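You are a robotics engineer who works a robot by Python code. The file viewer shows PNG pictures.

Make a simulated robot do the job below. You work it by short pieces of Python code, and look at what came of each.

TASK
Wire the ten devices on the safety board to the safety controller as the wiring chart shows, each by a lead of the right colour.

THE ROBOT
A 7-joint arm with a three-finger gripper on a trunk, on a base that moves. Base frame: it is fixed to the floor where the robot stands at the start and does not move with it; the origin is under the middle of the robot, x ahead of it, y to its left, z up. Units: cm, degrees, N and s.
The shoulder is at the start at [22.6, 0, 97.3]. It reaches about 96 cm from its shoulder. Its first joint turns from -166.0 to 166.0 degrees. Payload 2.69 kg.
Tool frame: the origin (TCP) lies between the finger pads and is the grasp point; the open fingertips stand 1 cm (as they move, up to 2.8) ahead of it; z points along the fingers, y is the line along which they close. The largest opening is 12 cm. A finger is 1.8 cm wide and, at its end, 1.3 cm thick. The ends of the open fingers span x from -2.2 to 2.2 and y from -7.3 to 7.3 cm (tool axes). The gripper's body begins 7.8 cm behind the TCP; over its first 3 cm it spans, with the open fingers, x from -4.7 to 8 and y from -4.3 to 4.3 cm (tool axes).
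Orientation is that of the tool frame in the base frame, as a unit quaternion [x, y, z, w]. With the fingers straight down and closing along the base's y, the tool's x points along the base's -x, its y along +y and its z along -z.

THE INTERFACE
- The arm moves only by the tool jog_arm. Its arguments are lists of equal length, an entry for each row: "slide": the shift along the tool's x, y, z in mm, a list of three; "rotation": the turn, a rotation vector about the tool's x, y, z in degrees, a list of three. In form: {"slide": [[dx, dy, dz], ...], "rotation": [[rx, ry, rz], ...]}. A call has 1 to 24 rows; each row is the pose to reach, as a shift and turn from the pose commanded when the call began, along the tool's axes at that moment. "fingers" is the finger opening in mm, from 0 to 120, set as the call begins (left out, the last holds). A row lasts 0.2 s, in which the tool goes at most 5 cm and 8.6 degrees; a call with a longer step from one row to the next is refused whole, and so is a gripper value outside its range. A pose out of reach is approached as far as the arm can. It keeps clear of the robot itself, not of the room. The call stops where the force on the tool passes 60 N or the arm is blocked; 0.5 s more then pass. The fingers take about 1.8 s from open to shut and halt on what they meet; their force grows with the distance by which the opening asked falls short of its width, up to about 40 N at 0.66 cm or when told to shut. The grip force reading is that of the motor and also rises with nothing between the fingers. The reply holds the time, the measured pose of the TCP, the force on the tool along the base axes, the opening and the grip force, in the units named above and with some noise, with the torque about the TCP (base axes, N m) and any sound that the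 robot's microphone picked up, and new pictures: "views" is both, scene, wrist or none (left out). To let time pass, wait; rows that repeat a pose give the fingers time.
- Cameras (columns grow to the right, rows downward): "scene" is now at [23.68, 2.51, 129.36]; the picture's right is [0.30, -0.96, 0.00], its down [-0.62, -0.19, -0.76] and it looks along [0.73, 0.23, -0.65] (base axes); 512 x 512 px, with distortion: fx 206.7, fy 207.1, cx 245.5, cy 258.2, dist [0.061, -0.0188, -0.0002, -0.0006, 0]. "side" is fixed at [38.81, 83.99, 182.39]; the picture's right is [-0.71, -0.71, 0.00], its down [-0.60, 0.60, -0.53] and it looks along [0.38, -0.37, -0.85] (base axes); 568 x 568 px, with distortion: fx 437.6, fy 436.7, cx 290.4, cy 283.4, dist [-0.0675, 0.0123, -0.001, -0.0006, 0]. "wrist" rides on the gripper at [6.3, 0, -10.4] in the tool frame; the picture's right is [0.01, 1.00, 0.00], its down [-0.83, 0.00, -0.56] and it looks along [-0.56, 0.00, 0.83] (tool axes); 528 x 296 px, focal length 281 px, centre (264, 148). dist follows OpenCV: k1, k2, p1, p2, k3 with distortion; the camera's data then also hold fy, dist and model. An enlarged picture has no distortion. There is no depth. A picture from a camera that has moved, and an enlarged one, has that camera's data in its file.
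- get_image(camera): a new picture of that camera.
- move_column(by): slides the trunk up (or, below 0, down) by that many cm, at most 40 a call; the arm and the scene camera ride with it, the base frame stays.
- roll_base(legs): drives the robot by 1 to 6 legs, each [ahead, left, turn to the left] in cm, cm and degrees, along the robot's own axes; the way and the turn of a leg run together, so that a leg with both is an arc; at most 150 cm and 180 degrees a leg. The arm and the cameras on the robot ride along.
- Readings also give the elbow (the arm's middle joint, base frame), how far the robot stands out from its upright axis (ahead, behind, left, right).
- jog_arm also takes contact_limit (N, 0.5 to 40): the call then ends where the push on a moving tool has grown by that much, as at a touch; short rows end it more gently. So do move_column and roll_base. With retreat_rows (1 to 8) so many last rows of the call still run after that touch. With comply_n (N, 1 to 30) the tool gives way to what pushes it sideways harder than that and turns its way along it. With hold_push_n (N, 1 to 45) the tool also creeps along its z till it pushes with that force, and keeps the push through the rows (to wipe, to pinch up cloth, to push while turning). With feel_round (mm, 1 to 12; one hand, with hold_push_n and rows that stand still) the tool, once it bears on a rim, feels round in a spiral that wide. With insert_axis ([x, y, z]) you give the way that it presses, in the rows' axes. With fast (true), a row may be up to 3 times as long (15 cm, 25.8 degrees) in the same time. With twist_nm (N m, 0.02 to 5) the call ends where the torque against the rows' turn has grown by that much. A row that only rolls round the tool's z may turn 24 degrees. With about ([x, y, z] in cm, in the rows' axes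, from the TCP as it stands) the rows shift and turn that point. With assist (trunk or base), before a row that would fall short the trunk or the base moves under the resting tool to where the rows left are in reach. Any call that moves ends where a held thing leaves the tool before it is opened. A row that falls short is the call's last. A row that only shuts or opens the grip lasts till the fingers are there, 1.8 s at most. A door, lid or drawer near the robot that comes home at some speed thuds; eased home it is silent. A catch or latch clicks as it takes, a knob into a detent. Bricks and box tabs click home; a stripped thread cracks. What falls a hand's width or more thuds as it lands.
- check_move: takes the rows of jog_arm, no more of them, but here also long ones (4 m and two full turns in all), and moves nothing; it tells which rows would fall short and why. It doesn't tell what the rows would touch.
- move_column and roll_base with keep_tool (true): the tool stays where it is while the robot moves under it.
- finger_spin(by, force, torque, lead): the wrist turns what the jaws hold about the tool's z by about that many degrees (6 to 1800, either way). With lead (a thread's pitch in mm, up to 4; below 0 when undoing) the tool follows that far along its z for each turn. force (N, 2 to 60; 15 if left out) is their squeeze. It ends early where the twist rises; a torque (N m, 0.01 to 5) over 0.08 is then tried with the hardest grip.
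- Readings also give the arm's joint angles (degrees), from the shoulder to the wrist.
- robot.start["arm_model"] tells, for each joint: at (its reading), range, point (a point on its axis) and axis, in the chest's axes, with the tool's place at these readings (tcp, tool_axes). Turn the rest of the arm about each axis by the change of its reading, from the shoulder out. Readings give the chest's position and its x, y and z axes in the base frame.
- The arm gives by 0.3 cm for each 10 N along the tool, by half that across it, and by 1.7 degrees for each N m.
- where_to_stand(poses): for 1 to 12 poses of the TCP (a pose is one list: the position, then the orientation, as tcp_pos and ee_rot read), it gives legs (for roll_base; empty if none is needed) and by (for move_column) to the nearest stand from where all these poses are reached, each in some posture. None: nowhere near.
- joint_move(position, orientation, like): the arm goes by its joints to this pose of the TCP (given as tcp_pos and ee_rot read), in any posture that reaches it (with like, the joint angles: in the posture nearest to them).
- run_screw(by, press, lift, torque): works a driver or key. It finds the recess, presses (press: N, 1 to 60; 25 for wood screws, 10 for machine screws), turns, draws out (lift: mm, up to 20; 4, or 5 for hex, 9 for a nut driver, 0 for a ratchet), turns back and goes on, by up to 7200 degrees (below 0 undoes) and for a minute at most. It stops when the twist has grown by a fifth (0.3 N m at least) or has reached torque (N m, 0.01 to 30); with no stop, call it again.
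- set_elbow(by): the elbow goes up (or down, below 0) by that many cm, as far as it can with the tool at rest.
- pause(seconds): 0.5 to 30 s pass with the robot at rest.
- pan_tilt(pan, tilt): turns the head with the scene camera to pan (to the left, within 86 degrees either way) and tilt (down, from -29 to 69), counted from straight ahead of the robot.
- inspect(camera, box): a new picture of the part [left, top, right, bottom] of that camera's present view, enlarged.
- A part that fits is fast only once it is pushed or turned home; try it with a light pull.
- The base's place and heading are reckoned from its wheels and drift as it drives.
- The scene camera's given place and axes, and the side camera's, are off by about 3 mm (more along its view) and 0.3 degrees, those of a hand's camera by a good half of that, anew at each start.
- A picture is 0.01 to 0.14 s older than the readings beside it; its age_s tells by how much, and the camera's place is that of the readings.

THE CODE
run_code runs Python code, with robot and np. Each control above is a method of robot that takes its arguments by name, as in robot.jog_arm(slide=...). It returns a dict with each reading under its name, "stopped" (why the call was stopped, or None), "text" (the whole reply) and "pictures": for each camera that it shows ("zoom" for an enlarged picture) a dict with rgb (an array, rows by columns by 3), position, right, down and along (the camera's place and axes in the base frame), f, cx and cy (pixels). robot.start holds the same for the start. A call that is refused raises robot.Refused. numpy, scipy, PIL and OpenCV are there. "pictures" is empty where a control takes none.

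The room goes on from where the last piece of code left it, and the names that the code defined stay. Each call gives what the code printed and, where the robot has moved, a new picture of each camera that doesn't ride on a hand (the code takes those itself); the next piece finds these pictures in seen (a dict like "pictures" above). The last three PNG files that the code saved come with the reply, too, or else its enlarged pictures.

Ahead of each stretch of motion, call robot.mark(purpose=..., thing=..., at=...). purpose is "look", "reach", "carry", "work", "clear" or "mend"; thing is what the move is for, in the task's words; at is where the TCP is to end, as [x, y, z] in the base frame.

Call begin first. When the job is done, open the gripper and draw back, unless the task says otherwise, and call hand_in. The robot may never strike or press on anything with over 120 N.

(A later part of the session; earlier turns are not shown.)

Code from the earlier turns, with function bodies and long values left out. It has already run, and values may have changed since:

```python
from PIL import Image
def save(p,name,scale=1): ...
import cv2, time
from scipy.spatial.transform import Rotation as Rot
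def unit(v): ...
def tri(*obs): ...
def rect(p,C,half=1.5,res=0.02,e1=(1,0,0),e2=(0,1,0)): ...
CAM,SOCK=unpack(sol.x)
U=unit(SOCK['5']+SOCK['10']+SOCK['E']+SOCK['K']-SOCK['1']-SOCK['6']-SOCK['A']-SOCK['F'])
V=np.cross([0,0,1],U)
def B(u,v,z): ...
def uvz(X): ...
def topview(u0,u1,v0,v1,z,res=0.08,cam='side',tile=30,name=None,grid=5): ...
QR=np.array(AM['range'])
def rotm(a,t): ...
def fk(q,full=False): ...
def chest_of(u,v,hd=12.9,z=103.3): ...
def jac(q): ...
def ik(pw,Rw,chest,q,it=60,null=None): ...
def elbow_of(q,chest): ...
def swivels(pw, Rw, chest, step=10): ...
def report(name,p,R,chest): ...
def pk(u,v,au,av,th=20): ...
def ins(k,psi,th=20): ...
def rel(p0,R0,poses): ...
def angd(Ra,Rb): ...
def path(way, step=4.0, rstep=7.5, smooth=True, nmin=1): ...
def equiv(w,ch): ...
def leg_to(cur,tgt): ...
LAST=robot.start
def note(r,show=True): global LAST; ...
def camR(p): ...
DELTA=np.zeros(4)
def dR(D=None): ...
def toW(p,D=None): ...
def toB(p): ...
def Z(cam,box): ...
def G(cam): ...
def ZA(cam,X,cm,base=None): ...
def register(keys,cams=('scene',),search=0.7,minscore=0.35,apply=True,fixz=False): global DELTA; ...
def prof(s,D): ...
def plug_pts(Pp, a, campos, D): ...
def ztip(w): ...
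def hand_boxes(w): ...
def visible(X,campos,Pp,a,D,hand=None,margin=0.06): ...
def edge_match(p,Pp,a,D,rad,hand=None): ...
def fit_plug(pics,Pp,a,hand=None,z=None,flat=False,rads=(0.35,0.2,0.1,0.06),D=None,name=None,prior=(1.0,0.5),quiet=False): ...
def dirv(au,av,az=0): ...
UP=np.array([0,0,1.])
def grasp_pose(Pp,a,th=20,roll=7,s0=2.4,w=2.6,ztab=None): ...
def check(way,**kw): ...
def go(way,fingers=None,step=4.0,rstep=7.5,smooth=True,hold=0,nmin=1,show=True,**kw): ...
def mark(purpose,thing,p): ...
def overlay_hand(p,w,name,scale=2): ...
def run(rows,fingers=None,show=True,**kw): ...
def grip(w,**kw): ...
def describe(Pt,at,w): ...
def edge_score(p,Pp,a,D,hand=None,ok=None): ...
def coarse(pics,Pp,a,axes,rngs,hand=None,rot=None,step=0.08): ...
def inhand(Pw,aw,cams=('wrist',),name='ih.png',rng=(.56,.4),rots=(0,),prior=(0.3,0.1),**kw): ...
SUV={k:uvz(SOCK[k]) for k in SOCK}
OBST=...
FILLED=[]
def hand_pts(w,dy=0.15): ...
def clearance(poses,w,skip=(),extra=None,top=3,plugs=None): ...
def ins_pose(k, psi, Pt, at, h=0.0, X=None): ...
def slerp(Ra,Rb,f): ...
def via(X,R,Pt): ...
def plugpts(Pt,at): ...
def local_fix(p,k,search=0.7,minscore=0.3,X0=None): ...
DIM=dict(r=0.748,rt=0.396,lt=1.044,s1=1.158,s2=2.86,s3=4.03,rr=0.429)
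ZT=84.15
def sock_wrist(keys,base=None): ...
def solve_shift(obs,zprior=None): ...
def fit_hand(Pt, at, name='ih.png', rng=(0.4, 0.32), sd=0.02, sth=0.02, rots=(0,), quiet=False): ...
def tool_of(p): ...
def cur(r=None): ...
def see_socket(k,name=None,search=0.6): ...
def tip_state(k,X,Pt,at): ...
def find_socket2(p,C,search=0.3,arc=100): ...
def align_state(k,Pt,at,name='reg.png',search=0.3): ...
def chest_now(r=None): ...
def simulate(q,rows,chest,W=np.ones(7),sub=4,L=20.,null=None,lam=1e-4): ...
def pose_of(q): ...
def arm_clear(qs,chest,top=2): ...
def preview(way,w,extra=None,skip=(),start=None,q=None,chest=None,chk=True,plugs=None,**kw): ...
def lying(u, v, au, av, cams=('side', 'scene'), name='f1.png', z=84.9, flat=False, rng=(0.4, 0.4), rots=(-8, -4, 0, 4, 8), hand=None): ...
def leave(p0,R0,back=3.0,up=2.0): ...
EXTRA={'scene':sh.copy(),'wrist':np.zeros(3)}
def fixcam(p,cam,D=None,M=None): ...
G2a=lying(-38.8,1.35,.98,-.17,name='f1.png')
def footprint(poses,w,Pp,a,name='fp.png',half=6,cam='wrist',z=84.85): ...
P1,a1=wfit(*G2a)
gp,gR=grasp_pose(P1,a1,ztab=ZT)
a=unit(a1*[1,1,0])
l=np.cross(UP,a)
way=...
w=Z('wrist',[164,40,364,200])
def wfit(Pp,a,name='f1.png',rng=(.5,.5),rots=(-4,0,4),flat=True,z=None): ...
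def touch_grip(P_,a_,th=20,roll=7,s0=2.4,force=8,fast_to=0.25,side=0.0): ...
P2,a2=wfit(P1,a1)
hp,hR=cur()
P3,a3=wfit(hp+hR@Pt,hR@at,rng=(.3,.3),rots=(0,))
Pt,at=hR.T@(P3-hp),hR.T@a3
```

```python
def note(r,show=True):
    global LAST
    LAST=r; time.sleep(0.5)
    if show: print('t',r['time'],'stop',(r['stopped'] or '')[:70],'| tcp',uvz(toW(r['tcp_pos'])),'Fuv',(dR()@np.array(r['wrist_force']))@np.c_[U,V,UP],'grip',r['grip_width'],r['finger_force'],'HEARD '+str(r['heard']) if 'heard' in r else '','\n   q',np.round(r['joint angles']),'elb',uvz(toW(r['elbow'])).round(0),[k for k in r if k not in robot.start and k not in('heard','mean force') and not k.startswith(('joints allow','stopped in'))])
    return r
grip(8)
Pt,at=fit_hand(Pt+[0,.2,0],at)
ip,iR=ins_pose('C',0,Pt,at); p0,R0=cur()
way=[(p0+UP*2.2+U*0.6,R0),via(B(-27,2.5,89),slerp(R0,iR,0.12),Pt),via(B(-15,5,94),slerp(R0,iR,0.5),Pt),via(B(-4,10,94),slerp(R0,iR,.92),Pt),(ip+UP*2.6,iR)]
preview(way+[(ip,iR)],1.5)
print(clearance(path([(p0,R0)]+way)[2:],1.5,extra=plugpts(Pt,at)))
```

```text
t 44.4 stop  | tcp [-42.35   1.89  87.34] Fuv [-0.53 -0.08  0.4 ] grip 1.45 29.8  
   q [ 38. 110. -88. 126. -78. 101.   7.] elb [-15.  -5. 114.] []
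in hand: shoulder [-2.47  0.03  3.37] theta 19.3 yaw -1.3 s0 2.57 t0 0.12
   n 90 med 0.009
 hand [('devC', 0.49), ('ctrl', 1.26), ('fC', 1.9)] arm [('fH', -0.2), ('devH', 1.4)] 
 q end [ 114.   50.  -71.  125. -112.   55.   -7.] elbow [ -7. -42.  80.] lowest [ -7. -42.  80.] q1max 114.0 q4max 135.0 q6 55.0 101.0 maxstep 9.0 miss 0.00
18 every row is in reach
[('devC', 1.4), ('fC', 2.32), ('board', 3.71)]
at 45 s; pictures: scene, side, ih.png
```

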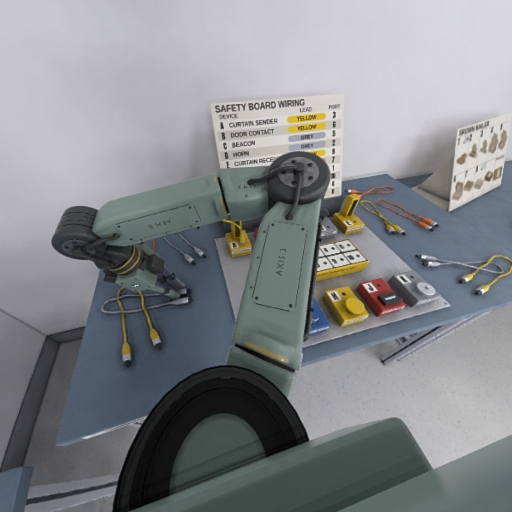

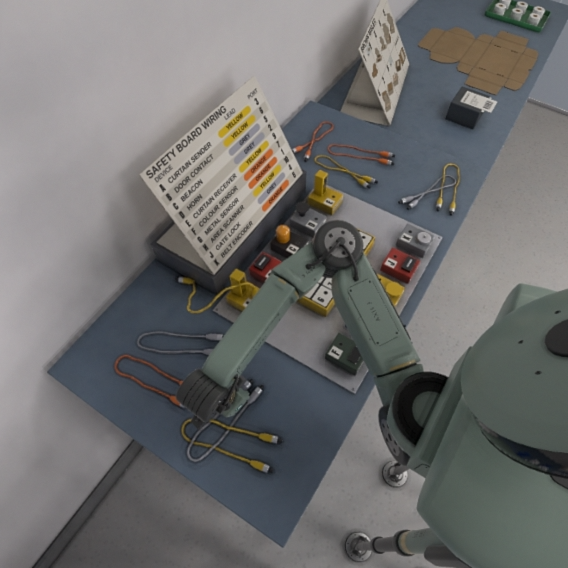

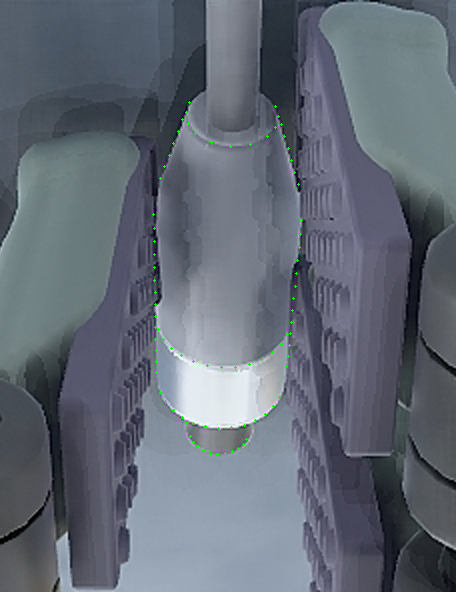

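```python
def rv(v): return Rot.from_rotvec(np.radians(v)).as_matrix()
ch=chest_now(); q0=LAST['joint angles']
for fr in [(0.12,.5,.92),(0.3,.8,1),(0.02,.2,.7)]:
    for yaw in(-40,-20,0,20,40):
        Rm=[rv(UP*yaw*np.sin(np.pi*f))@slerp(R0,iR,f) for f in fr]
        wy=[(p0+UP*2.2+U*0.6,R0),via(B(-27,2.5,89),Rm[0],Pt),via(B(-15,5,94),Rm[1],Pt),via(B(-4,10,94),Rm[2],Pt),(ip+UP*2.6,iR),(ip,iR)]
        rows=path([(p0,R0)]+wy); qs=simulate(q0,rows,ch,sub=2)
        print(fr,yaw,len(rows),qs[-1].round(0),uvz(elbow_of(qs[-1],ch)).round(0),qs[:,0].max().round(0),qs[:,3].max().round(0),arm_clear(qs[-3:],ch,1))
```

```text
(0.12, 0.5, 0.92) -40 20 [ 119.   65.  -82.  125. -109.   40.    1.] [ -3. -47.  88.] 119.0 140.0 [('fH', 2.1)]
(0.12, 0.5, 0.92) -20 18 [ 116.   55.  -75.  125. -110.   49.   -4.] [ -5. -44.  83.] 116.0 138.0 [('fH', 0.6)]
(0.12, 0.5, 0.92) 0 18 [ 114.   50.  -71.  125. -112.   55.   -7.] [ -7. -42.  80.] 114.0 135.0 [('fH', -0.2)]
(0.12, 0.5, 0.92) 20 19 [ 113.   47.  -69.  125. -112.   57.   -8.] [ -7. -42.  79.] 113.0 136.0 [('fH', -0.6)]
(0.12, 0.5, 0.92) 40 21 [ 113.   48.  -69.  125. -112.   56.   -8.] [ -7. -42.  79.] 113.0 137.0 [('fH', -0.5)]
(0.3, 0.8, 1) -40 21 [ 112.   45.  -66.  125. -113.   60.   -9.] [ -8. -41.  78.] 112.0 147.0 [('fH', -0.9)]
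(0.3, 0.8, 1) -20 19 [ 114.   49.  -70.  125. -112.   55.   -7.] [ -7. -42.  80.] 114.0 147.0 [('fH', -0.3)]
(0.3, 0.8, 1) 0 18 [ 115.   52.  -72.  125. -111.   53.   -6.] [ -6. -43.  81.] 115.0 147.0 [('fH', 0.1)]
(0.3, 0.8, 1) 20 19 [ 114.   49.  -70.  125. -112.   56.   -7.] [ -7. -42.  79.] 114.0 142.0 [('fH', -0.4)]
(0.3, 0.8, 1) 40 21 [ 113.   48.  -69.  125. -112.   56.   -8.] [ -7. -42.  79.] 113.0 141.0 [('fH', -0.5)]
(0.02, 0.2, 0.7) -40 22 [ 118.   63.  -80.  125. -109.   42.   -1.] [ -4. -46.  86.] 118.0 132.0 [('fH', 1.7)]
(0.02, 0.2, 0.7) -20 20 [ 116.   54.  -74.  125. -111.   51.   -5.] [ -5. -44.  82.] 116.0 130.0 [('fH', 0.4)]
(0.02, 0.2, 0.7) 0 20 [ 114.   49.  -71.  125. -112.   55.   -7.] [ -7. -42.  80.] 114.0 130.0 [('fH', -0.3)]
(0.02, 0.2, 0.7) 20 21 [ 113.   48.  -69.  125. -112.   56.   -8.] [ -7. -42.  79.] 113.0 131.0 [('fH', -0.5)]
(0.02, 0.2, 0.7) 40 23 [ 114.   49.  -70.  125. -112.   56.   -7.] [ -7. -42.  80.] 114.0 132.0 [('fH', -0.4)]
at 45 s; pictures: none, as the robot has not moved
```

```python
def shift_elbow(q,chest,by):
    q=np.array(q,float); p0_,R0_=fk(q); z0=fk(q,True)[2][3][2]
    for i in range(400):
        p,R,J,P=jac(q); n=np.linalg.svd(J)[2][-1]; dz=fk(q+n*0.5,True)[2][3][2]-P[3][2]
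        if (P[3][2]-z0-by)*np.sign(by)>=0: break
        qn=q+n*np.sign(dz*by)*1.0
        p,R,J,P=jac(qn); qn=qn+np.degrees(np.linalg.pinv(J)@np.r_[(p0_-p)/20,Rot.from_matrix(R0_@R.T).as_rotvec()])
        if (qn>QR[:,1]).any() or (qn<QR[:,0]).any(): break
        q=qn
    return q
wy=way+[(ip,iR)]
rows=path([(p0,R0)]+wy)
for split in(0,6,9,12,15):
    q1=simulate(q0,rows[:split],ch,sub=2)[-1] if split else q0
    for by in(8,16):
        q2=shift_elbow(q1,ch,by); qs=simulate(q2,rows[split:],ch,sub=2)
        print(split,by,uvz(elbow_of(q1,ch)).round(0),'->',uvz(elbow_of(q2,ch)).round(0),'end',qs[-1].round(0),uvz(elbow_of(qs[-1],ch)).round(0),qs[:,0].max().round(0),abs(np.diff(qs,axis=0)).max().round(0),arm_clear(qs[-3:],ch,1))
```

```text
0 8 [-15.  -5. 115.] -> [-18.  -8. 122.] end [ 119.   65.  -81.  125. -109.   40.    1.] [ -3. -47.  88.] 119.0 10.0 [('fH', 2.1)]
0 16 [-15.  -5. 115.] -> [-18.  -8. 122.] end [ 119.   65.  -81.  125. -109.   40.    1.] [ -3. -47.  88.] 119.0 10.0 [('fH', 2.1)]
6 8 [  1. -26. 110.] -> [ -1. -30. 119.] end [ 119.   67.  -83.  125. -108.   38.    1.] [ -3. -47.  89.] 119.0 5.0 [('fH', 2.4)]
6 16 [  1. -26. 110.] -> [ -4. -31. 123.] end [ 120.   78.  -89.  125. -108.   28.    8.] [ -1. -48.  95.] 120.0 6.0 [('fH', 3.6)]
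9 8 [  3. -35. 104.] -> [  1. -39. 112.] end [ 119.   66.  -82.  125. -108.   39.    1.] [ -3. -47.  88.] 119.0 5.0 [('fH', 2.3)]
9 16 [  3. -35. 104.] -> [ -3. -41. 120.] end [ 120.   85.  -92.  125. -109.   21.   13.] [ -1. -49.  99.] 121.0 8.0 [('fH', 4.4)]
12 8 [  1. -40.  96.] -> [  1. -44. 104.] end [ 119.   65.  -82.  125. -109.   40.    1.] [ -3. -47.  88.] 119.0 5.0 [('fH', 2.1)]
12 16 [  1. -40.  96.] -> [ -1. -46. 112.] end [ 120.   81.  -90.  125. -108.   25.   10.] [ -1. -48.  97.] 121.0 7.0 [('fH', 3.9)]
15 8 [ -2. -43.  88.] -> [ -0. -47.  96.] end [ 119.   65.  -81.  125. -109.   40.    0.] [ -3. -47.  88.] 119.0 5.0 [('fH', 2.1)]
15 16 [ -2. -43.  88.] -> [ -1. -49. 104.] end [ 120.   79.  -89.  125. -108.   27.    9.] [ -1. -48.  96.] 120.0 6.0 [('fH', 3.8)]
at 45 s; pictures: none, as the robot has not moved
```

```python
way=[(p0+UP*2.2+U*0.6,R0),via(B(-27,2.5,89),slerp(R0,iR,0.12),Pt),via(B(-15,5,94),slerp(R0,iR,0.5),Pt),via(B(-4,10,95),slerp(R0,iR,.92),Pt),(ip+UP*4.0,iR)]
mark('carry','grey lead to the beacon C',ip)
go(way,step=3.0,rstep=6.5)
ez=LAST['elbow'][2]
if ez<93: note(robot.set_elbow(by=float(96-ez)))
w=G('wrist'); save(w,'w.png',1.5)
_=topview(-66,0,-20,25,84.9,res=0.07,name='top.png')
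```

```text
t 49.2 stop  | tcp [-0.49  9.94 95.39] Fuv [ 0.19  0.37 -0.2 ] grip 1.45 30.6  
   q [ 111.   54.  -66.  125. -110.   57.   -2.] elb [ -4. -42.  82.] []
   err [ 0.03 -0.32  0.25] 0.52
t 51.2 stop  | tcp [-0.52  9.92 95.42] Fuv [-0.65 -0.15 -0.2 ] grip 1.45 29.7  
   q [ 118.   79.  -82.  125. -104.   32.    8.] elb [ -1. -48.  96.] []
at 52 s; pictures: scene, side, w.png, top.png
```

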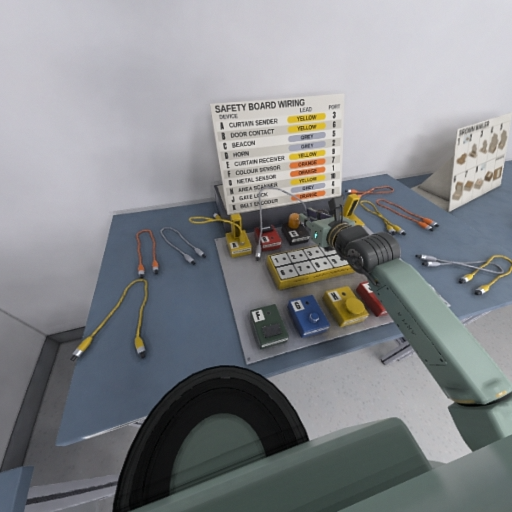

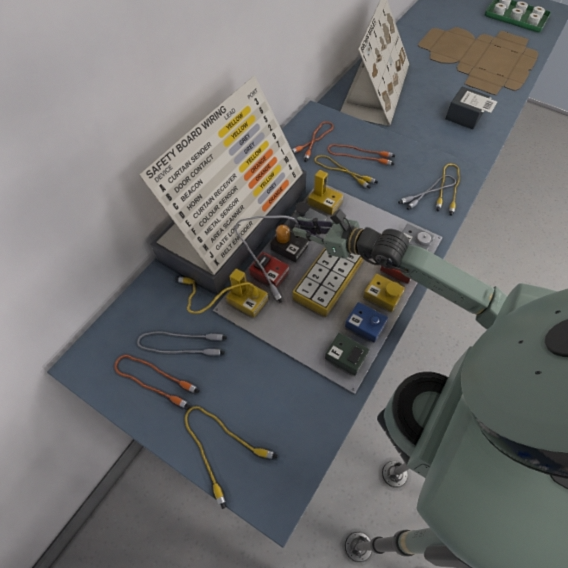

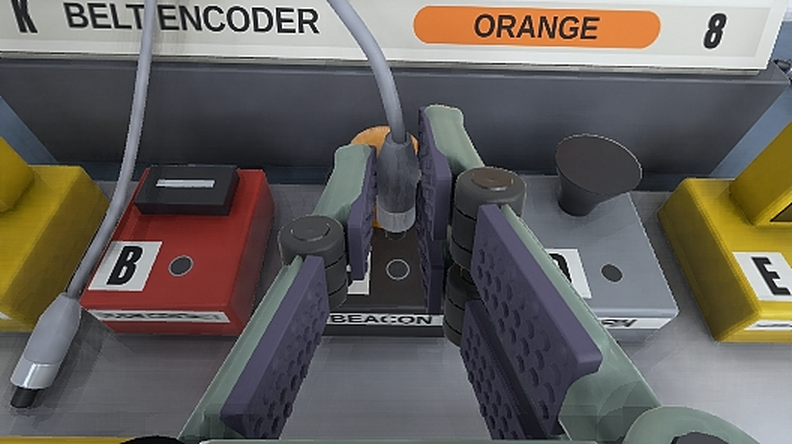

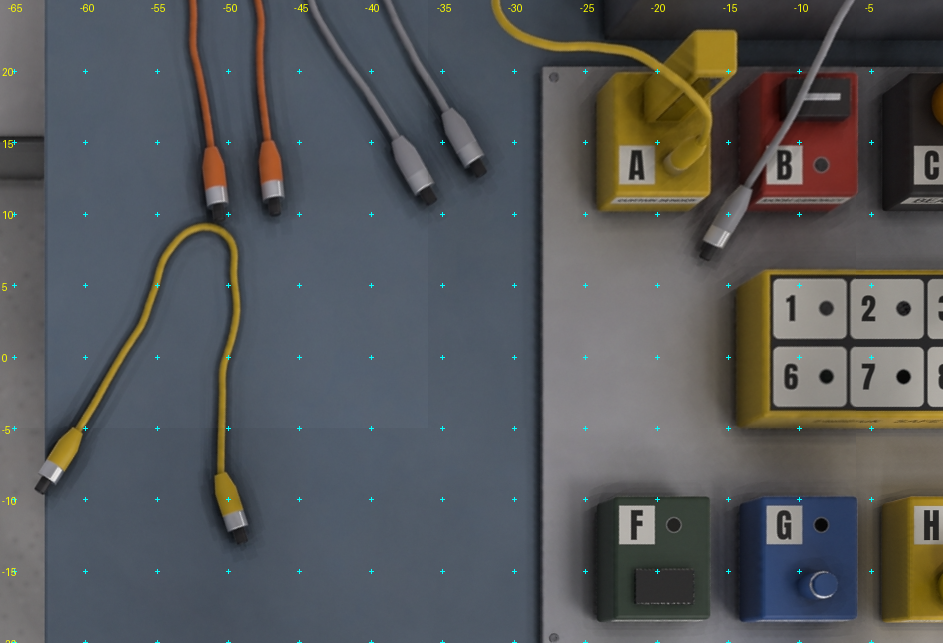

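```python
def pair(X,cm,name='pr.png',cams=('side','scene'),scale=1.3,g=0.8):
    ps=[ZA(c,X,cm) for c in cams]; H=int(568*scale)
    ims=[cv2.resize((255*(p['rgb']/255.)**g).astype(np.uint8),(int(p['rgb'].shape[1]*H/p['rgb'].shape[0]),H),interpolation=cv2.INTER_CUBIC) for p in ps]
    Image.fromarray(np.hstack(ims)).save(name)
    global PAIR; PAIR=[(p,H/p['rgb'].shape[0],sum(i.shape[1] for i in ims[:j])) for j,p in enumerate(ps)]
def pt3(*px):
    X,e=tri(*[(p,(q[0]-o+.5)/s-.5,(q[1]+.5)/s-.5) for (p,s,o),q in zip(PAIR,px) if q is not None]); print(uvz(X),e); return X
pair(B(-10,12,96),16)
Pt,at=fit_hand(Pt,at)
obs=sock_wrist(['B','C','D']); print(solve_shift(obs)@np.c_[U,V,UP])
```

```text
in hand: shoulder [-2.46  0.03  3.35] theta 18.7 yaw -1.1 s0 2.56 t0 0.11
   n 90 med 0.014
   B [-0.19  0.17] 0.56
   C [-0.15  0.2 ] 0.48
   D [-0.15  0.23] 0.63
[-0.17  0.18  0.04]
at 52 s; pictures: pr.png, ih.png
```

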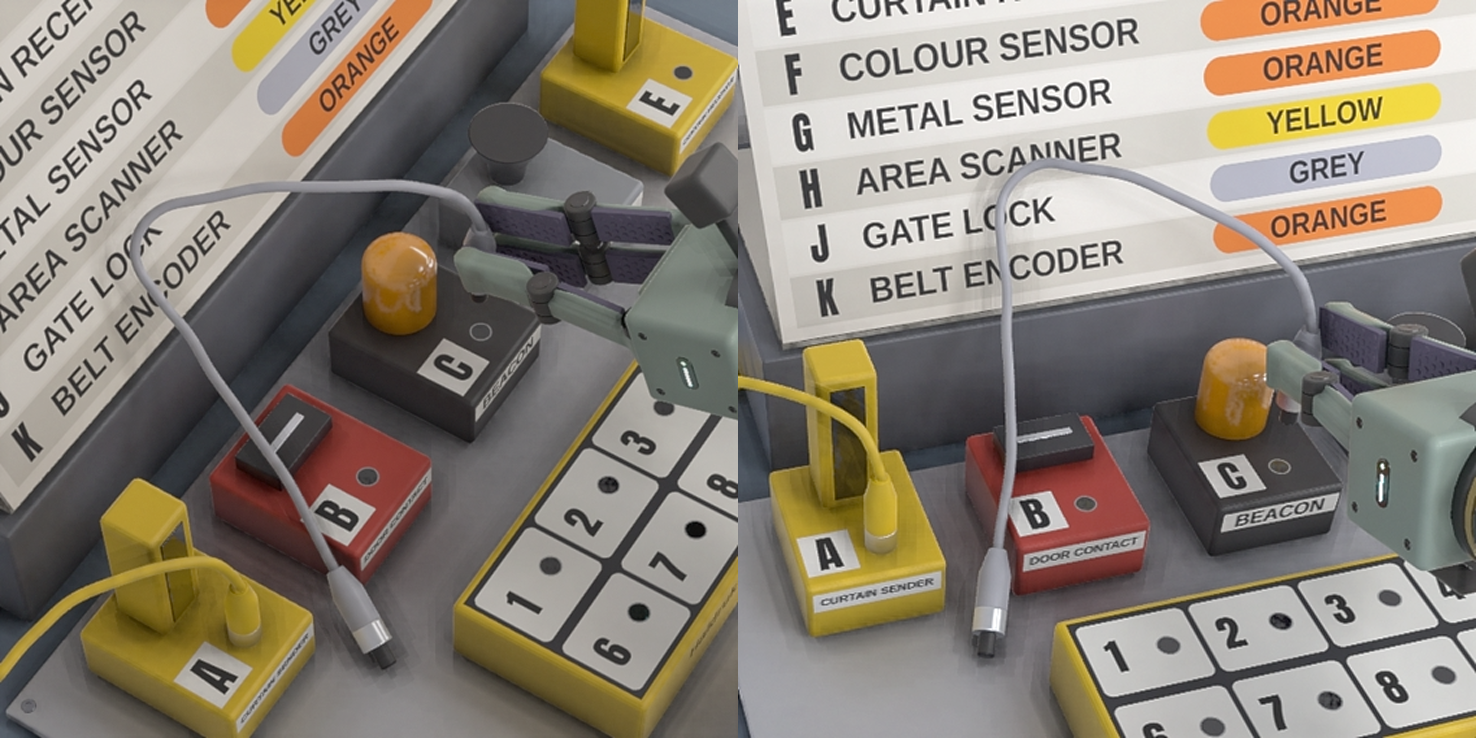

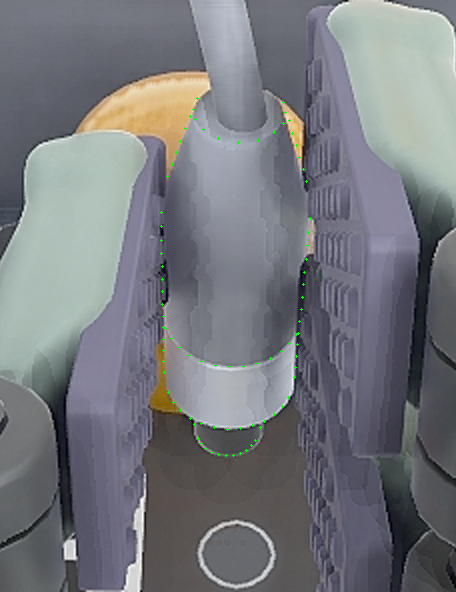

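```python
def resync(keys):
    global DELTA
    obs=sock_wrist(keys); s=solve_shift(obs,(0,0.02 if len(obs)>1 else 1)); print('   shift',s@np.c_[U,V,UP]); DELTA[:3]-=s; EXTRA['scene']=EXTRA['scene']+s
def lower(k,psi,Pt,at,h=1.4):
    ip,iR=ins_pose(k,psi,Pt,at); p0,R0=cur(); d=(p0-ip)[2]
    go(([(ip+UP*(h+0.9),iR)] if d>h+1.5 else [])+[(ip+UP*h,iR)],step=1.2,hold=1)
    return align_state(k,Pt,at)
def enter(k,Pt,at,e=None,bias=0.0):
    e,hp,hR=align_state(k,Pt,at,None) if e is None else e
    c=np.array([-e[0],-e[1],0])+unit(hR[:,2]*[1,1,0])*bias
    rows=[(hp+c,hR)]+[(hp+c-UP*h,hR) for h in np.arange(0.12,e[2]+1.044+0.2,0.12)]
    r=run(rows,contact_limit=7); hp,hR=cur(); d=(hp+hR@Pt-SOCK[k])@np.c_[U,V,UP]; print('   shoulder - socket',d); return d
def push(k,Pt,at,over=1.25,comp=3.0):
    hp,hR=cur(); F=dR()@np.array(LAST['wrist_force']); c=np.array([F[0],F[1],0])*0.02
    G_=Pt+at*0.6; X=hp+hR@G_; h=(hp+hR@Pt-SOCK[k])[2]; hd=unit(hR[:,2]*[1,1,0]); ax=np.cross(hd,UP); rows=[]
    d0=F[2]*0.055   # already pressed in by this much
    for f in list(np.linspace(0,1,9)[1:])+[1]:
        Rn=rotm(ax,-np.radians(comp*f))@hR; rows.append((X+c*min(1,3*f)-Rn@G_-UP*(h+over-d0)*f,Rn))
    rows+=[((rows[-1][0]+X+c-hR@G_-UP*(h-d0))/2,slerp(rows[-1][1],hR,.5)),(X+c-hR@G_-UP*(h-d0),hR)]
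    r=run(rows,contact_limit=34); hp,hR=cur(); d=(hp+hR@Pt-SOCK[k])@np.c_[U,V,UP]; print('   shoulder - socket',d,'lean',np.degrees((hR@at)@np.c_[U,V]))
    ok='snap' in str(r.get('heard',''))
    if ok and k not in FILLED: FILLED.append(k)
    return ok
resync(['B','C','D'])
e=lower('C',0,Pt,at)
```

```text
B [-0.19  0.17] 0.56
   C [-0.15  0.2 ] 0.48
   D [-0.15  0.23] 0.63
   shift [-0.17  0.18  0.03]
t 52.6 stop  | tcp [-0.19  9.72 93.01] Fuv [-0.6  -0.37 -1.3 ] grip 1.45 30.3  
   q [ 119.   76.  -86.  125. -106.   30.    6.] elb [ -1. -48.  94.] []
   err [-0.19  0.23 -0.05] 0.2
   socket C off [ 0.23 -0.19] score 1.39 | tip - socket [-0.01  0.08  0.2 ] lean [-0.15  0.04]
at 53 s; pictures: scene, side, reg.png
```

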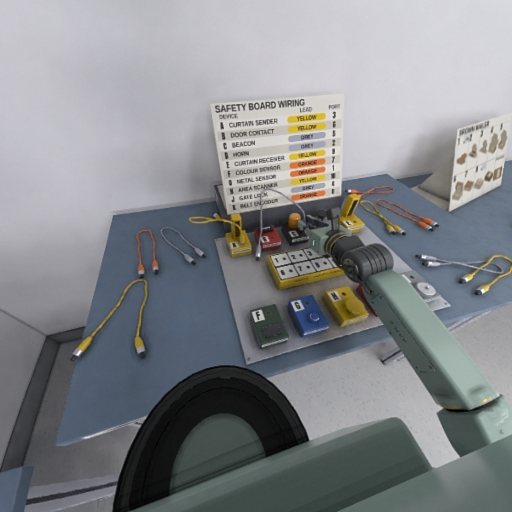

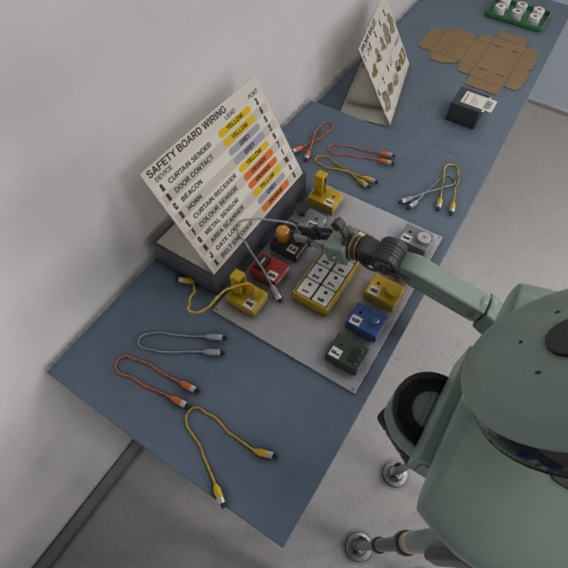

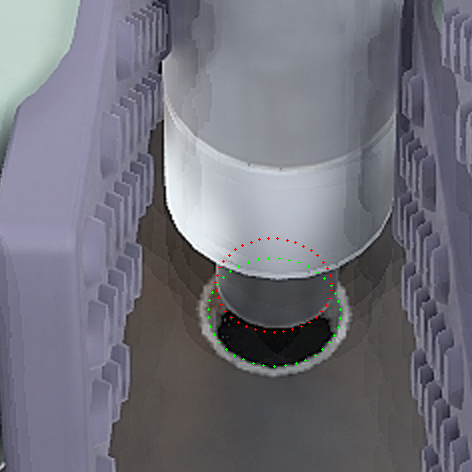

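```python
ip,iR=ins_pose('C',0,Pt,at); print(uvz(ip+UP*1.4),uvz(e[1]),uvz(toW(LAST['tcp_pos'])))
mark('work','grey lead into the beacon C',ip)
d=enter('C',Pt,at,(np.array([0,0,0.35]),e[1],e[2]))
if d[2]<0.7: print(push('C',Pt,at))
Pt5,at5=fit_hand(Pt,at)
pair(B(-10,12,94),16)
```

```text
[-0.48  9.79 93.02] [-0.25  9.68 92.85] [-0.19  9.72 93.01]
t 55.5 stop stopped in row 12: the force on the tool changed by as much as was ask | tcp [-0.19  9.66 92.19] Fuv [-0.44 -0.1   0.2 ] grip 1.45 29.5  
   q [ 120.   74.  -87.  125. -108.   30.    5.] elb [ -2. -48.  93.] []
   shoulder - socket [ 0.13 -0.11  0.49]
t 58.1 stop  | tcp [-0.15  9.63 91.61] Fuv [ 1.33  2.15 -3.4 ] grip 1.45 29.9 HEARD snap 
   q [ 120.   74.  -87.  125. -108.   30.    6.] elb [ -2. -48.  93.] []
   shoulder - socket [ 0.15 -0.23 -0.09] lean [ 0.23 -0.28]
True
in hand: shoulder [-2.43  0.05  3.45] theta 21.2 yaw -0.7 s0 2.56 t0 0.12
   n 82 med 0.007
at 58 s; pictures: scene, side, ih.png, pr.png
```

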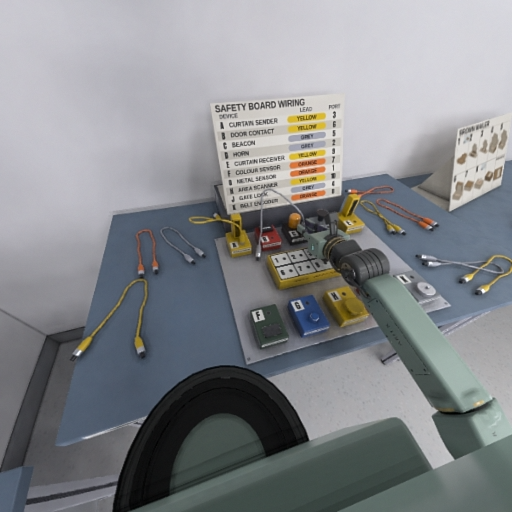

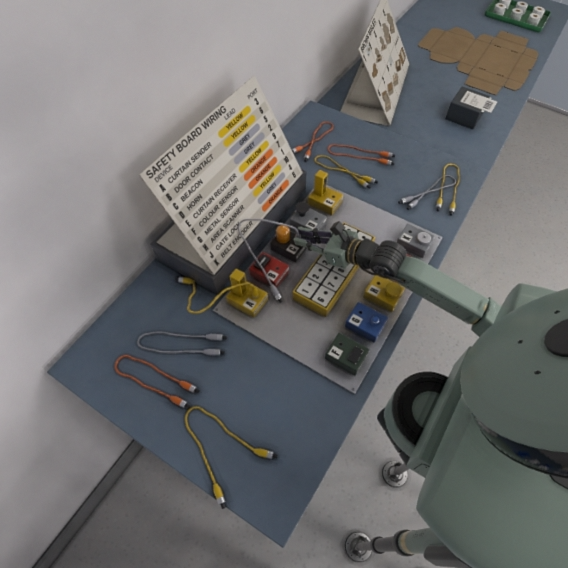

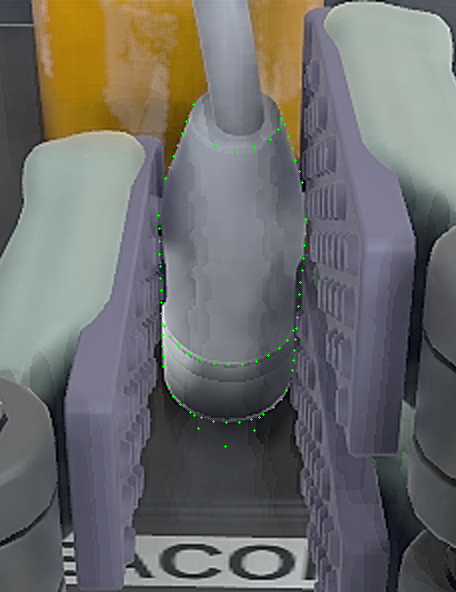

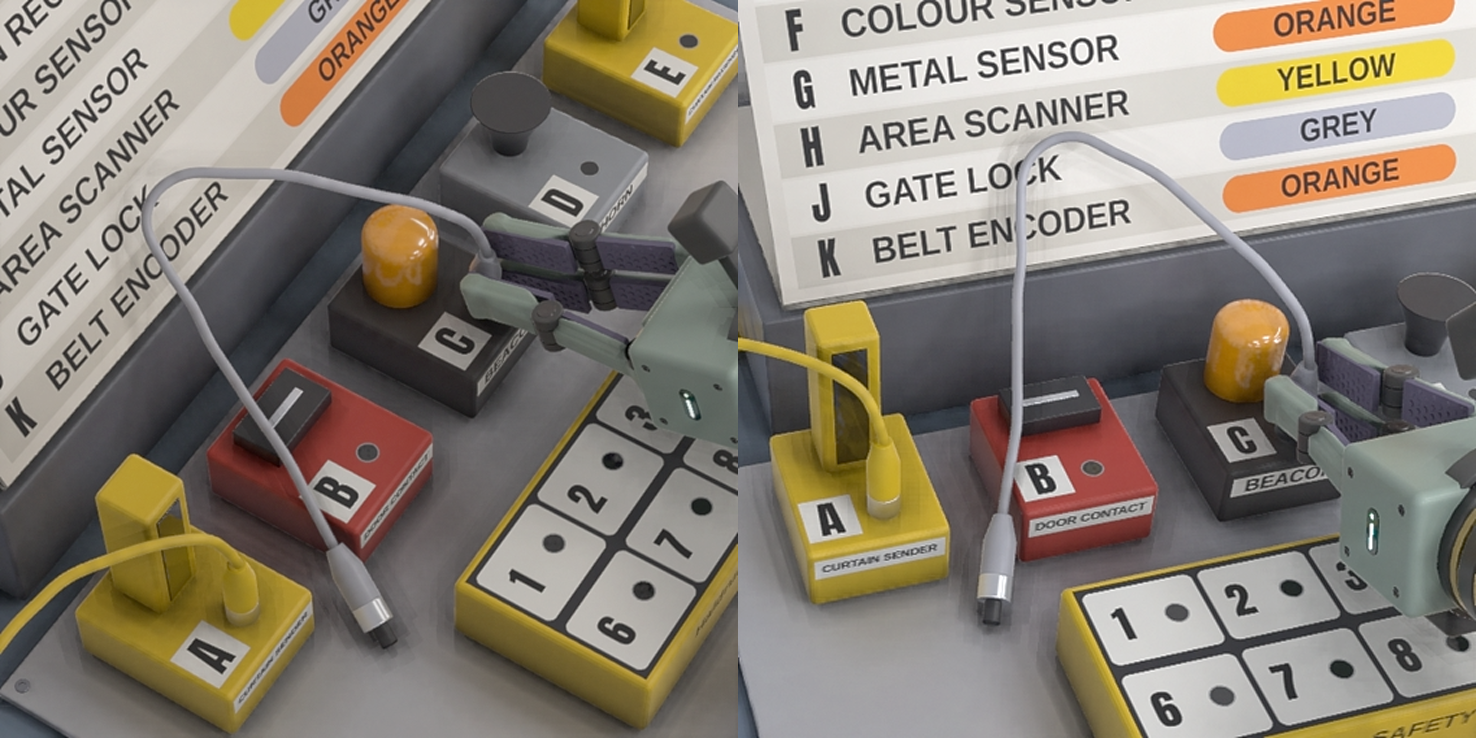

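```python
def plug3d(tip_px,rear_px,name='f1.png',cams=('side','scene')):
    T_=pt3(*tip_px); R_=pt3(*rear_px); a=unit(T_-R_); Pp=(T_+R_)/2+a*(4.03-2.54)
    pics=[ZA(c,Pp-a*1.4,4) for c in cams]
    return fit_plug(pics,Pp,a,name=name,rads=(.25,.15,.1,.06,.05))[:2]
P1,a1=plug3d([(387,641),(991,620)],[(338,551),(1002,516)])
for px in [[(290,176),(1180,190)],[(152,205),(1035,147)]]: pt3(*px)
```

```text
[-16.76   7.04  85.12] [0.01, 0.01]
[-15.31  10.5   87.92] [0.04, 0.04]
plug [-16.51   7.63  85.63] dir [-0.34 -0.81 -0.48] [(98, 0.013), (84, 0.007)]
[-4.37 19.8  97.03] [0.23, 0.23]
[-10.06  23.26  98.28] [0.01, 0.01]
at 58 s; pictures: f1.png
```

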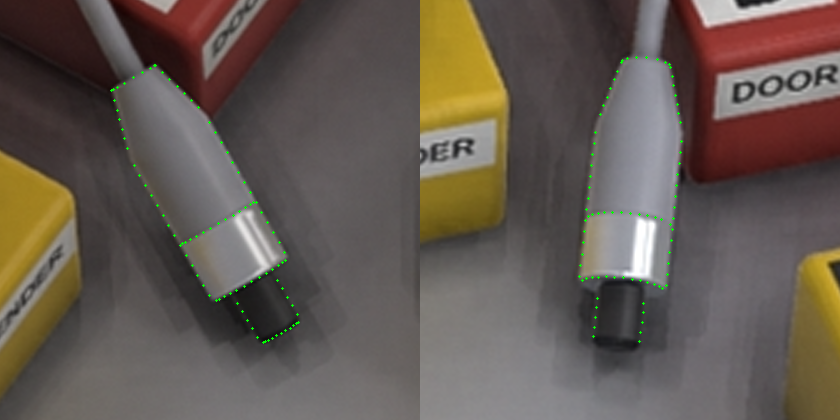

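```python
_=topview(-26,-4,4,21,88.21,res=0.025,name='top.png',grid=1)
```

```text
at 58 s; pictures: top.png
```

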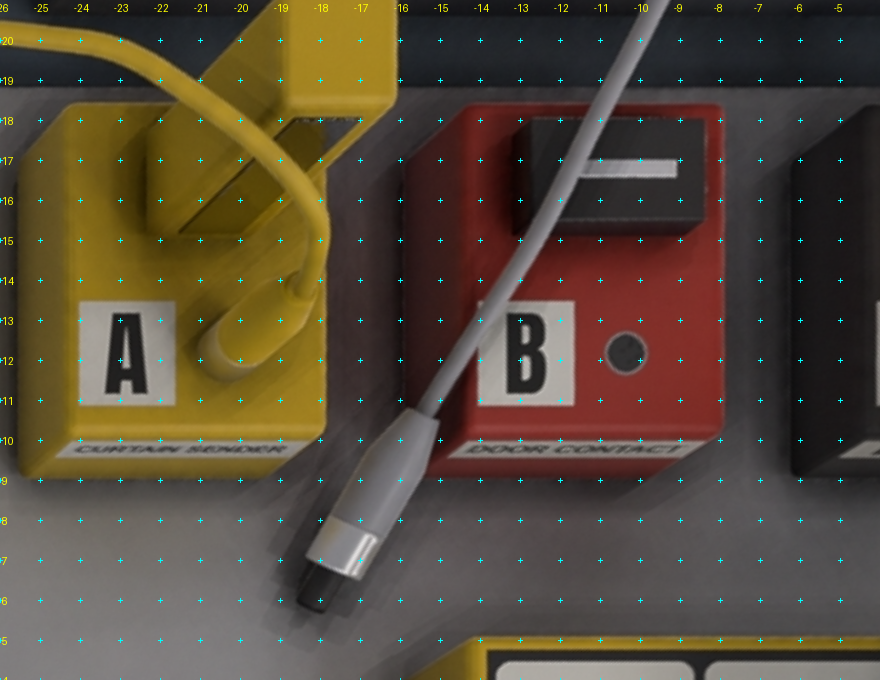

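```python
for k in 'ABCDE': u=SUV[k][0]-0.73; OBST['dev'+k]=('b',(u-3.2,10.2,84),(u+3.2,18.4,88.21))
for k in 'FGHJK': u=SUV[k][0]-0.73; OBST['dev'+k]=('b',(u-3.2,-18.4,84),(u+3.2,-10.2,88.21))
OBST['ctrl']=('b',(-14.6,-4.9,84),(12.4,4.9,88.83)); OBST['board']=('b',(-28,-20.4,84),(26,20.4,84.72)); OBST['table']=('b',(-63,-23.2,80),(60,45,84.15))
def grasp3(Pp,a,th,roll,sc,xc,flip=False,w=2.2):
    # the plug's axis crosses the fingertips' end line at sc from the shoulder, xc toward the tip side
    t_=unit(-UP-a*(-UP@a)) if abs(a[2])<0.995 else V; t_=rotm(a,np.radians(roll))@t_; T=np.radians(th)
    z=t_*np.cos(T)+a*np.sin(T); e=a*np.cos(T)-t_*np.sin(T); x=e if flip else -e; R=np.c_[x,np.cross(z,x),z]
    return Pp-a*sc-e*xc-z*ztip(w),R
def hand_pts(w,dy=0.0,ds=0.3):
    P=[]
    for lo,hi in hand_boxes(w):
        d=ds if hi[2]>0 else 0.6
        g=[np.linspace(lo[i],hi[i],max(2,int((hi[i]-lo[i])/d)+1)) for i in range(3)]; X=np.stack(np.meshgrid(*g),-1).reshape(-1,3)
        X=X[((abs(X-lo)<1e-6)|(abs(X-hi)<1e-6)).any(1)]
        if hi[2]<=-13.5 and lo[0]==-hi[0]: X=X[np.hypot(X[:,0],X[:,1])>1]; X[:,:2]*=(hi[0]/np.hypot(X[:,0],X[:,1]))[:,None]
        P.append(X+([0,dy,0] if hi[2]>-7 else 0))
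    c=np.stack(np.meshgrid([4.5,6.3,8.2],[-1.6,0,1.6],[-14,-12.5,-11,-9.3]),-1).reshape(-1,3)
    return np.vstack(P+[c])
res_=[]
for flip in(False,True):
    for th in(10,20,30,40,50,60):
        for roll in(-30,-15,0,15,30):
            sc=2.3*np.cos(np.radians(th))+0.1
            g=grasp3(P1,a1,th,roll,sc,0.1,flip); c=clearance([g],2.2,top=2); res_.append((c[0][1],flip,th,roll,c))
res_.sort(key=lambda t:-t[0])
for r_ in res_[:10]+[x for x in res_ if not x[1]][:4]: print(r_)
```

```text
(0.03, True, 10, -15, [('devA', 0.03), ('devB', 0.06)])
(0.02, True, 30, 0, [('devA', 0.02), ('devB', 0.36)])
(-0.0, True, 20, 0, [('devA', -0.0), ('devB', 0.25)])
(0.0, True, 30, -30, [('devA', 0.0), ('devB', 0.07)])
(-0.02, True, 20, -15, [('devA', -0.02), ('devB', 0.13)])
(-0.06, True, 10, 0, [('devA', -0.06), ('devB', 0.2)])
(-0.06, True, 20, -30, [('devB', -0.06), ('devA', 0.05)])
(-0.07, True, 40, 0, [('devA', -0.07), ('devB', 0.25)])
(-0.09, True, 10, -30, [('devB', -0.09), ('devA', 0.12)])
(-0.09, True, 30, -15, [('devA', -0.09), ('devB', 0.23)])
(-0.45, False, 10, 15, [('devB', -0.45), ('devA', -0.35)])
(-0.49, False, 40, 15, [('devB', -0.49), ('devA', -0.35)])
(-0.57, False, 30, 15, [('devB', -0.57), ('devA', -0.33)])
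(-0.58, False, 20, 15, [('devB', -0.58), ('devA', -0.3)])
at 58 s; pictures: none, as the robot has not moved
```

```python
def plug_gap(g,w,Pp,a):
    p,R=g; s=np.linspace(-1,6,36); C=(Pp-np.outer(s,a)-p)@R; r=np.maximum(prof(s,DIM),0.24); m=9
    for lo,hi in hand_boxes(w)[:9]:
        q=np.maximum(np.array(lo)-C,C-np.array(hi)); m=min(m,(np.linalg.norm(np.maximum(q,0),axis=1)+np.minimum(q.max(1),0)-r).min())
    return m
keep={k:OBST[k] for k in OBST}; OBST={k:keep[k] for k in('devA','devB','ctrl','board','fA','fB')}
res_=[]
for th in(40,50,55):
  for roll in(-15,0,15):
    for yaw in(0,8,16):
      for dy in(-.3,-.15,0,.15):
        for w in(2.0,2.3):
            sc=2.3*np.cos(np.radians(th))+0.1; c0=P1-a1*sc; a_=rotm(UP,np.radians(yaw))@a1
            p,R=grasp3(c0+a_*sc,a_,th,roll,sc,0.1,True,w); g=(p+R[:,1]*dy,R); pg=plug_gap(g,w,P1,a1)
            if pg<0: continue
            c=clearance([g],w,top=3,plugs=[]); res_.append((c[0][1],round(pg,2),th,roll,yaw,dy,w,c))
OBST=keep
res_.sort(key=lambda t:-min(t[0],t[1]*2+0.1))
for r_ in res_[:12]: print(r_)
```

```text
(0.16, np.float64(0.1), 40, 0, 0, -0.3, 2.3, [('devA', 0.16), ('devB', 0.39), ('board', 1.33)])
(0.16, np.float64(0.1), 40, 0, 0, -0.15, 2.0, [('devA', 0.16), ('devB', 0.27), ('board', 1.33)])
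(0.07, np.float64(0.1), 50, 0, 0, -0.3, 2.3, [('devA', 0.07), ('devB', 0.21), ('board', 0.81)])
(0.07, np.float64(0.1), 50, 0, 0, -0.15, 2.0, [('devA', 0.07), ('devB', 0.13), ('board', 0.81)])
(0.07, np.float64(0.1), 55, 0, 0, -0.3, 2.3, [('devA', 0.07), ('devB', 0.15), ('board', 0.55)])
(0.06, np.float64(0.1), 40, -15, 0, -0.3, 2.3, [('devA', 0.06), ('devB', 0.23), ('board', 0.97)])
(0.06, np.float64(0.1), 40, -15, 0, -0.15, 2.0, [('devA', 0.06), ('devB', 0.15), ('board', 1.04)])
(0.03, np.float64(0.1), 55, 0, 0, -0.15, 2.0, [('devB', 0.03), ('devA', 0.07), ('board', 0.55)])
(0.02, np.float64(0.25), 40, 0, 0, -0.15, 2.3, [('devA', 0.02), ('devB', 0.33), ('board', 1.33)])
(0.02, np.float64(0.25), 40, 0, 0, 0, 2.0, [('devA', 0.02), ('devB', 0.24), ('board', 1.33)])
(0.02, np.float64(0.09), 40, 0, 8, -0.3, 2.3, [('devA', 0.02), ('devB', 0.13), ('board', 1.33)])
(0.02, np.float64(0.09), 40, 0, 8, -0.15, 2.0, [('devA', 0.02), ('devB', 0.12), ('board', 1.33)])
at 58 s; pictures: none, as the robot has not moved
```

```python
for th in(20,29,40):
  for sc in(0.4,0.7,1.0):
    for roll in(0,10):
        g=grasp3(P1,a1,th,roll,sc,0.7,False,2.2); print(th,sc,roll,clearance([g],2.2,top=4),round(plug_gap(g,2.2,P1,a1),2))
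```

```text
20 0.4 0 [('devA', -0.14), ('devB', 0.02), ('ctrl', 0.39), ('board', 0.84)] 0.35
20 0.4 10 [('devA', -0.2), ('devB', 0.17), ('ctrl', 0.65), ('board', 0.67)] 0.35
20 0.7 0 [('devB', -0.17), ('devA', -0.14), ('ctrl', 0.55), ('board', 0.99)] 0.35
20 0.7 10 [('devA', -0.25), ('devB', -0.07), ('plugA', 0.49), ('board', 0.81)] 0.35
20 1.0 0 [('devB', -0.33), ('devA', -0.13), ('ctrl', 0.77), ('board', 1.13)] 0.35
20 1.0 10 [('devB', -0.31), ('devA', -0.24), ('plugA', 0.25), ('board', 0.96)] 0.35
29 0.4 0 [('devA', -0.12), ('devB', -0.01), ('ctrl', 0.7), ('plugA', 0.82)] 0.35
29 0.4 10 [('devA', -0.22), ('plugA', -0.12), ('devB', 0.05), ('ctrl', 0.66)] 0.35
29 0.7 0 [('devB', -0.18), ('devA', -0.13), ('plugA', 0.76), ('ctrl', 0.93)] 0.35
29 0.7 10 [('devA', -0.21), ('plugA', -0.21), ('devB', -0.15), ('ctrl', 0.85)] 0.35
29 1.0 0 [('devB', -0.36), ('devA', -0.12), ('plugA', 0.78), ('ctrl', 1.18)] 0.35
29 1.0 10 [('devB', -0.35), ('devA', -0.25), ('plugA', -0.17), ('board', 0.99)] 0.35
40 0.4 0 [('devB', -0.27), ('devA', -0.13), ('board', 0.51), ('plugA', 0.66)] 0.35
40 0.4 10 [('devA', -0.26), ('devB', -0.21), ('plugA', -0.16), ('board', 0.4)] 0.35
40 0.7 0 [('devB', -0.45), ('devA', -0.13), ('board', 0.66), ('plugA', 0.69)] 0.35
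40 0.7 10 [('devB', -0.34), ('devA', -0.3), ('plugA', -0.17), ('board', 0.55)] 0.35
40 1.0 0 [('devB', -0.64), ('devA', -0.14), ('plugA', 0.69), ('board', 0.8)] 0.35
40 1.0 10 [('devB', -0.5), ('devA', -0.21), ('plugA', -0.16), ('fA', 0.67)] 0.35
at 58 s; pictures: none, as the robot has not moved
```

```python
for th in(10,20,29):
  for sc in(0.2,0.5,0.8):
    for xc in(-0.2,0.2):
        p,R=grasp3(P1,a1,th,0,sc,xc,False,2.2); g=(p+R[:,2]*0.35,R); print(th,sc,xc,clearance([g],2.2,top=4))
```

```text
10 0.2 -0.2 [('board', -0.13), ('ctrl', 0.05), ('table', 0.44), ('devA', 0.71)]
10 0.2 0.2 [('board', -0.0), ('ctrl', 0.09), ('devA', 0.37), ('table', 0.57)]
10 0.5 -0.2 [('board', 0.01), ('ctrl', 0.1), ('devA', 0.47), ('table', 0.58)]
10 0.5 0.2 [('ctrl', 0.05), ('devA', 0.12), ('board', 0.14), ('devB', 0.39)]
10 0.8 -0.2 [('ctrl', 0.09), ('board', 0.16), ('devA', 0.23), ('devB', 0.5)]
10 0.8 0.2 [('devA', -0.12), ('devB', 0.14), ('ctrl', 0.17), ('board', 0.29)]
20 0.2 -0.2 [('board', 0.26), ('ctrl', 0.33), ('devA', 0.75), ('table', 0.83)]
20 0.2 0.2 [('board', 0.33), ('ctrl', 0.37), ('devA', 0.38), ('devB', 0.61)]
20 0.5 -0.2 [('ctrl', 0.37), ('board', 0.41), ('devA', 0.5), ('devB', 0.74)]
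20 0.5 0.2 [('devA', 0.14), ('devB', 0.35), ('ctrl', 0.37), ('board', 0.47)]
20 0.8 -0.2 [('devA', 0.26), ('ctrl', 0.37), ('devB', 0.48), ('board', 0.55)]
20 0.8 0.2 [('devA', -0.1), ('devB', 0.1), ('ctrl', 0.37), ('board', 0.61)]
29 0.2 -0.2 [('ctrl', 0.39), ('board', 0.62), ('devA', 0.78), ('devB', 1.03)]
29 0.2 0.2 [('ctrl', 0.38), ('devA', 0.42), ('board', 0.62), ('devB', 0.63)]
29 0.5 -0.2 [('ctrl', 0.38), ('devA', 0.54), ('board', 0.77), ('devB', 0.77)]
29 0.5 0.2 [('devA', 0.18), ('devB', 0.37), ('ctrl', 0.41), ('board', 0.77)]
29 0.8 -0.2 [('devA', 0.3), ('ctrl', 0.37), ('devB', 0.51), ('board', 0.91)]
29 0.8 0.2 [('devA', -0.07), ('devB', 0.12), ('ctrl', 0.58), ('plugA', 0.89)]
at 58 s; pictures: none, as the robot has not moved
```

```python
p,R=grasp3(P1,a1,29,0,0.55,-0.2,False,2.2); gp,gR=p+R[:,2]*0.35,R
p0,R0=cur()
way=leave(p0,R0)+[(B(-4,5,98),slerp(R0,gR,.35)),(B(-13,6,96.5),slerp(R0,gR,.9)),(gp+UP*4.2,gR)]
if preview(way,2.2):
    mark('clear','grey lead in the beacon C',way[1][0]); grip(22.5)
    mark('reach','free plug of the grey lead of the beacon C',gp); go(way)
    w=G('wrist'); save(w,'w.png',1.5)
    P2,a2=wfit(P1,a1,flat=False)
```

```text
hand [('ctrl', 0.98), ('devA', 1.59), ('devB', 1.67)] arm [('fH', 5.7), ('devH', 7.7)] 
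 q end [ 81. 117. -88. 110. -64.  83.  51.] elbow [ -2. -25. 119.] lowest [ -3. -51.  94.] q1max 125.0 q4max 130.0 q6 31.0 83.0 maxstep 8.0 miss 0.00
12 every row is in reach
t 58.8 stop  | tcp [-0.14  9.43 91.74] Fuv [0.53 0.08 0.5 ] grip 2.21 0.0  
   q [ 120.   75.  -87.  125. -107.   30.    4.] elb [ -1. -49.  93.] []
t 62.4 stop  | tcp [-16.29   8.04  92.37] Fuv [-0.82 -0.42  0.1 ] grip 2.21 0.0  
   q [ 78. 100. -77. 109. -76.  99.  57.] elb [  0. -23. 110.] []
   err [ 0.13 -0.29  0.08] 0.55
plug [-16.53   7.57  85.6 ] dir [-0.35 -0.81 -0.48] [(92, 0.005)]
at 62 s; pictures: scene, side, w.png, f1.png
```

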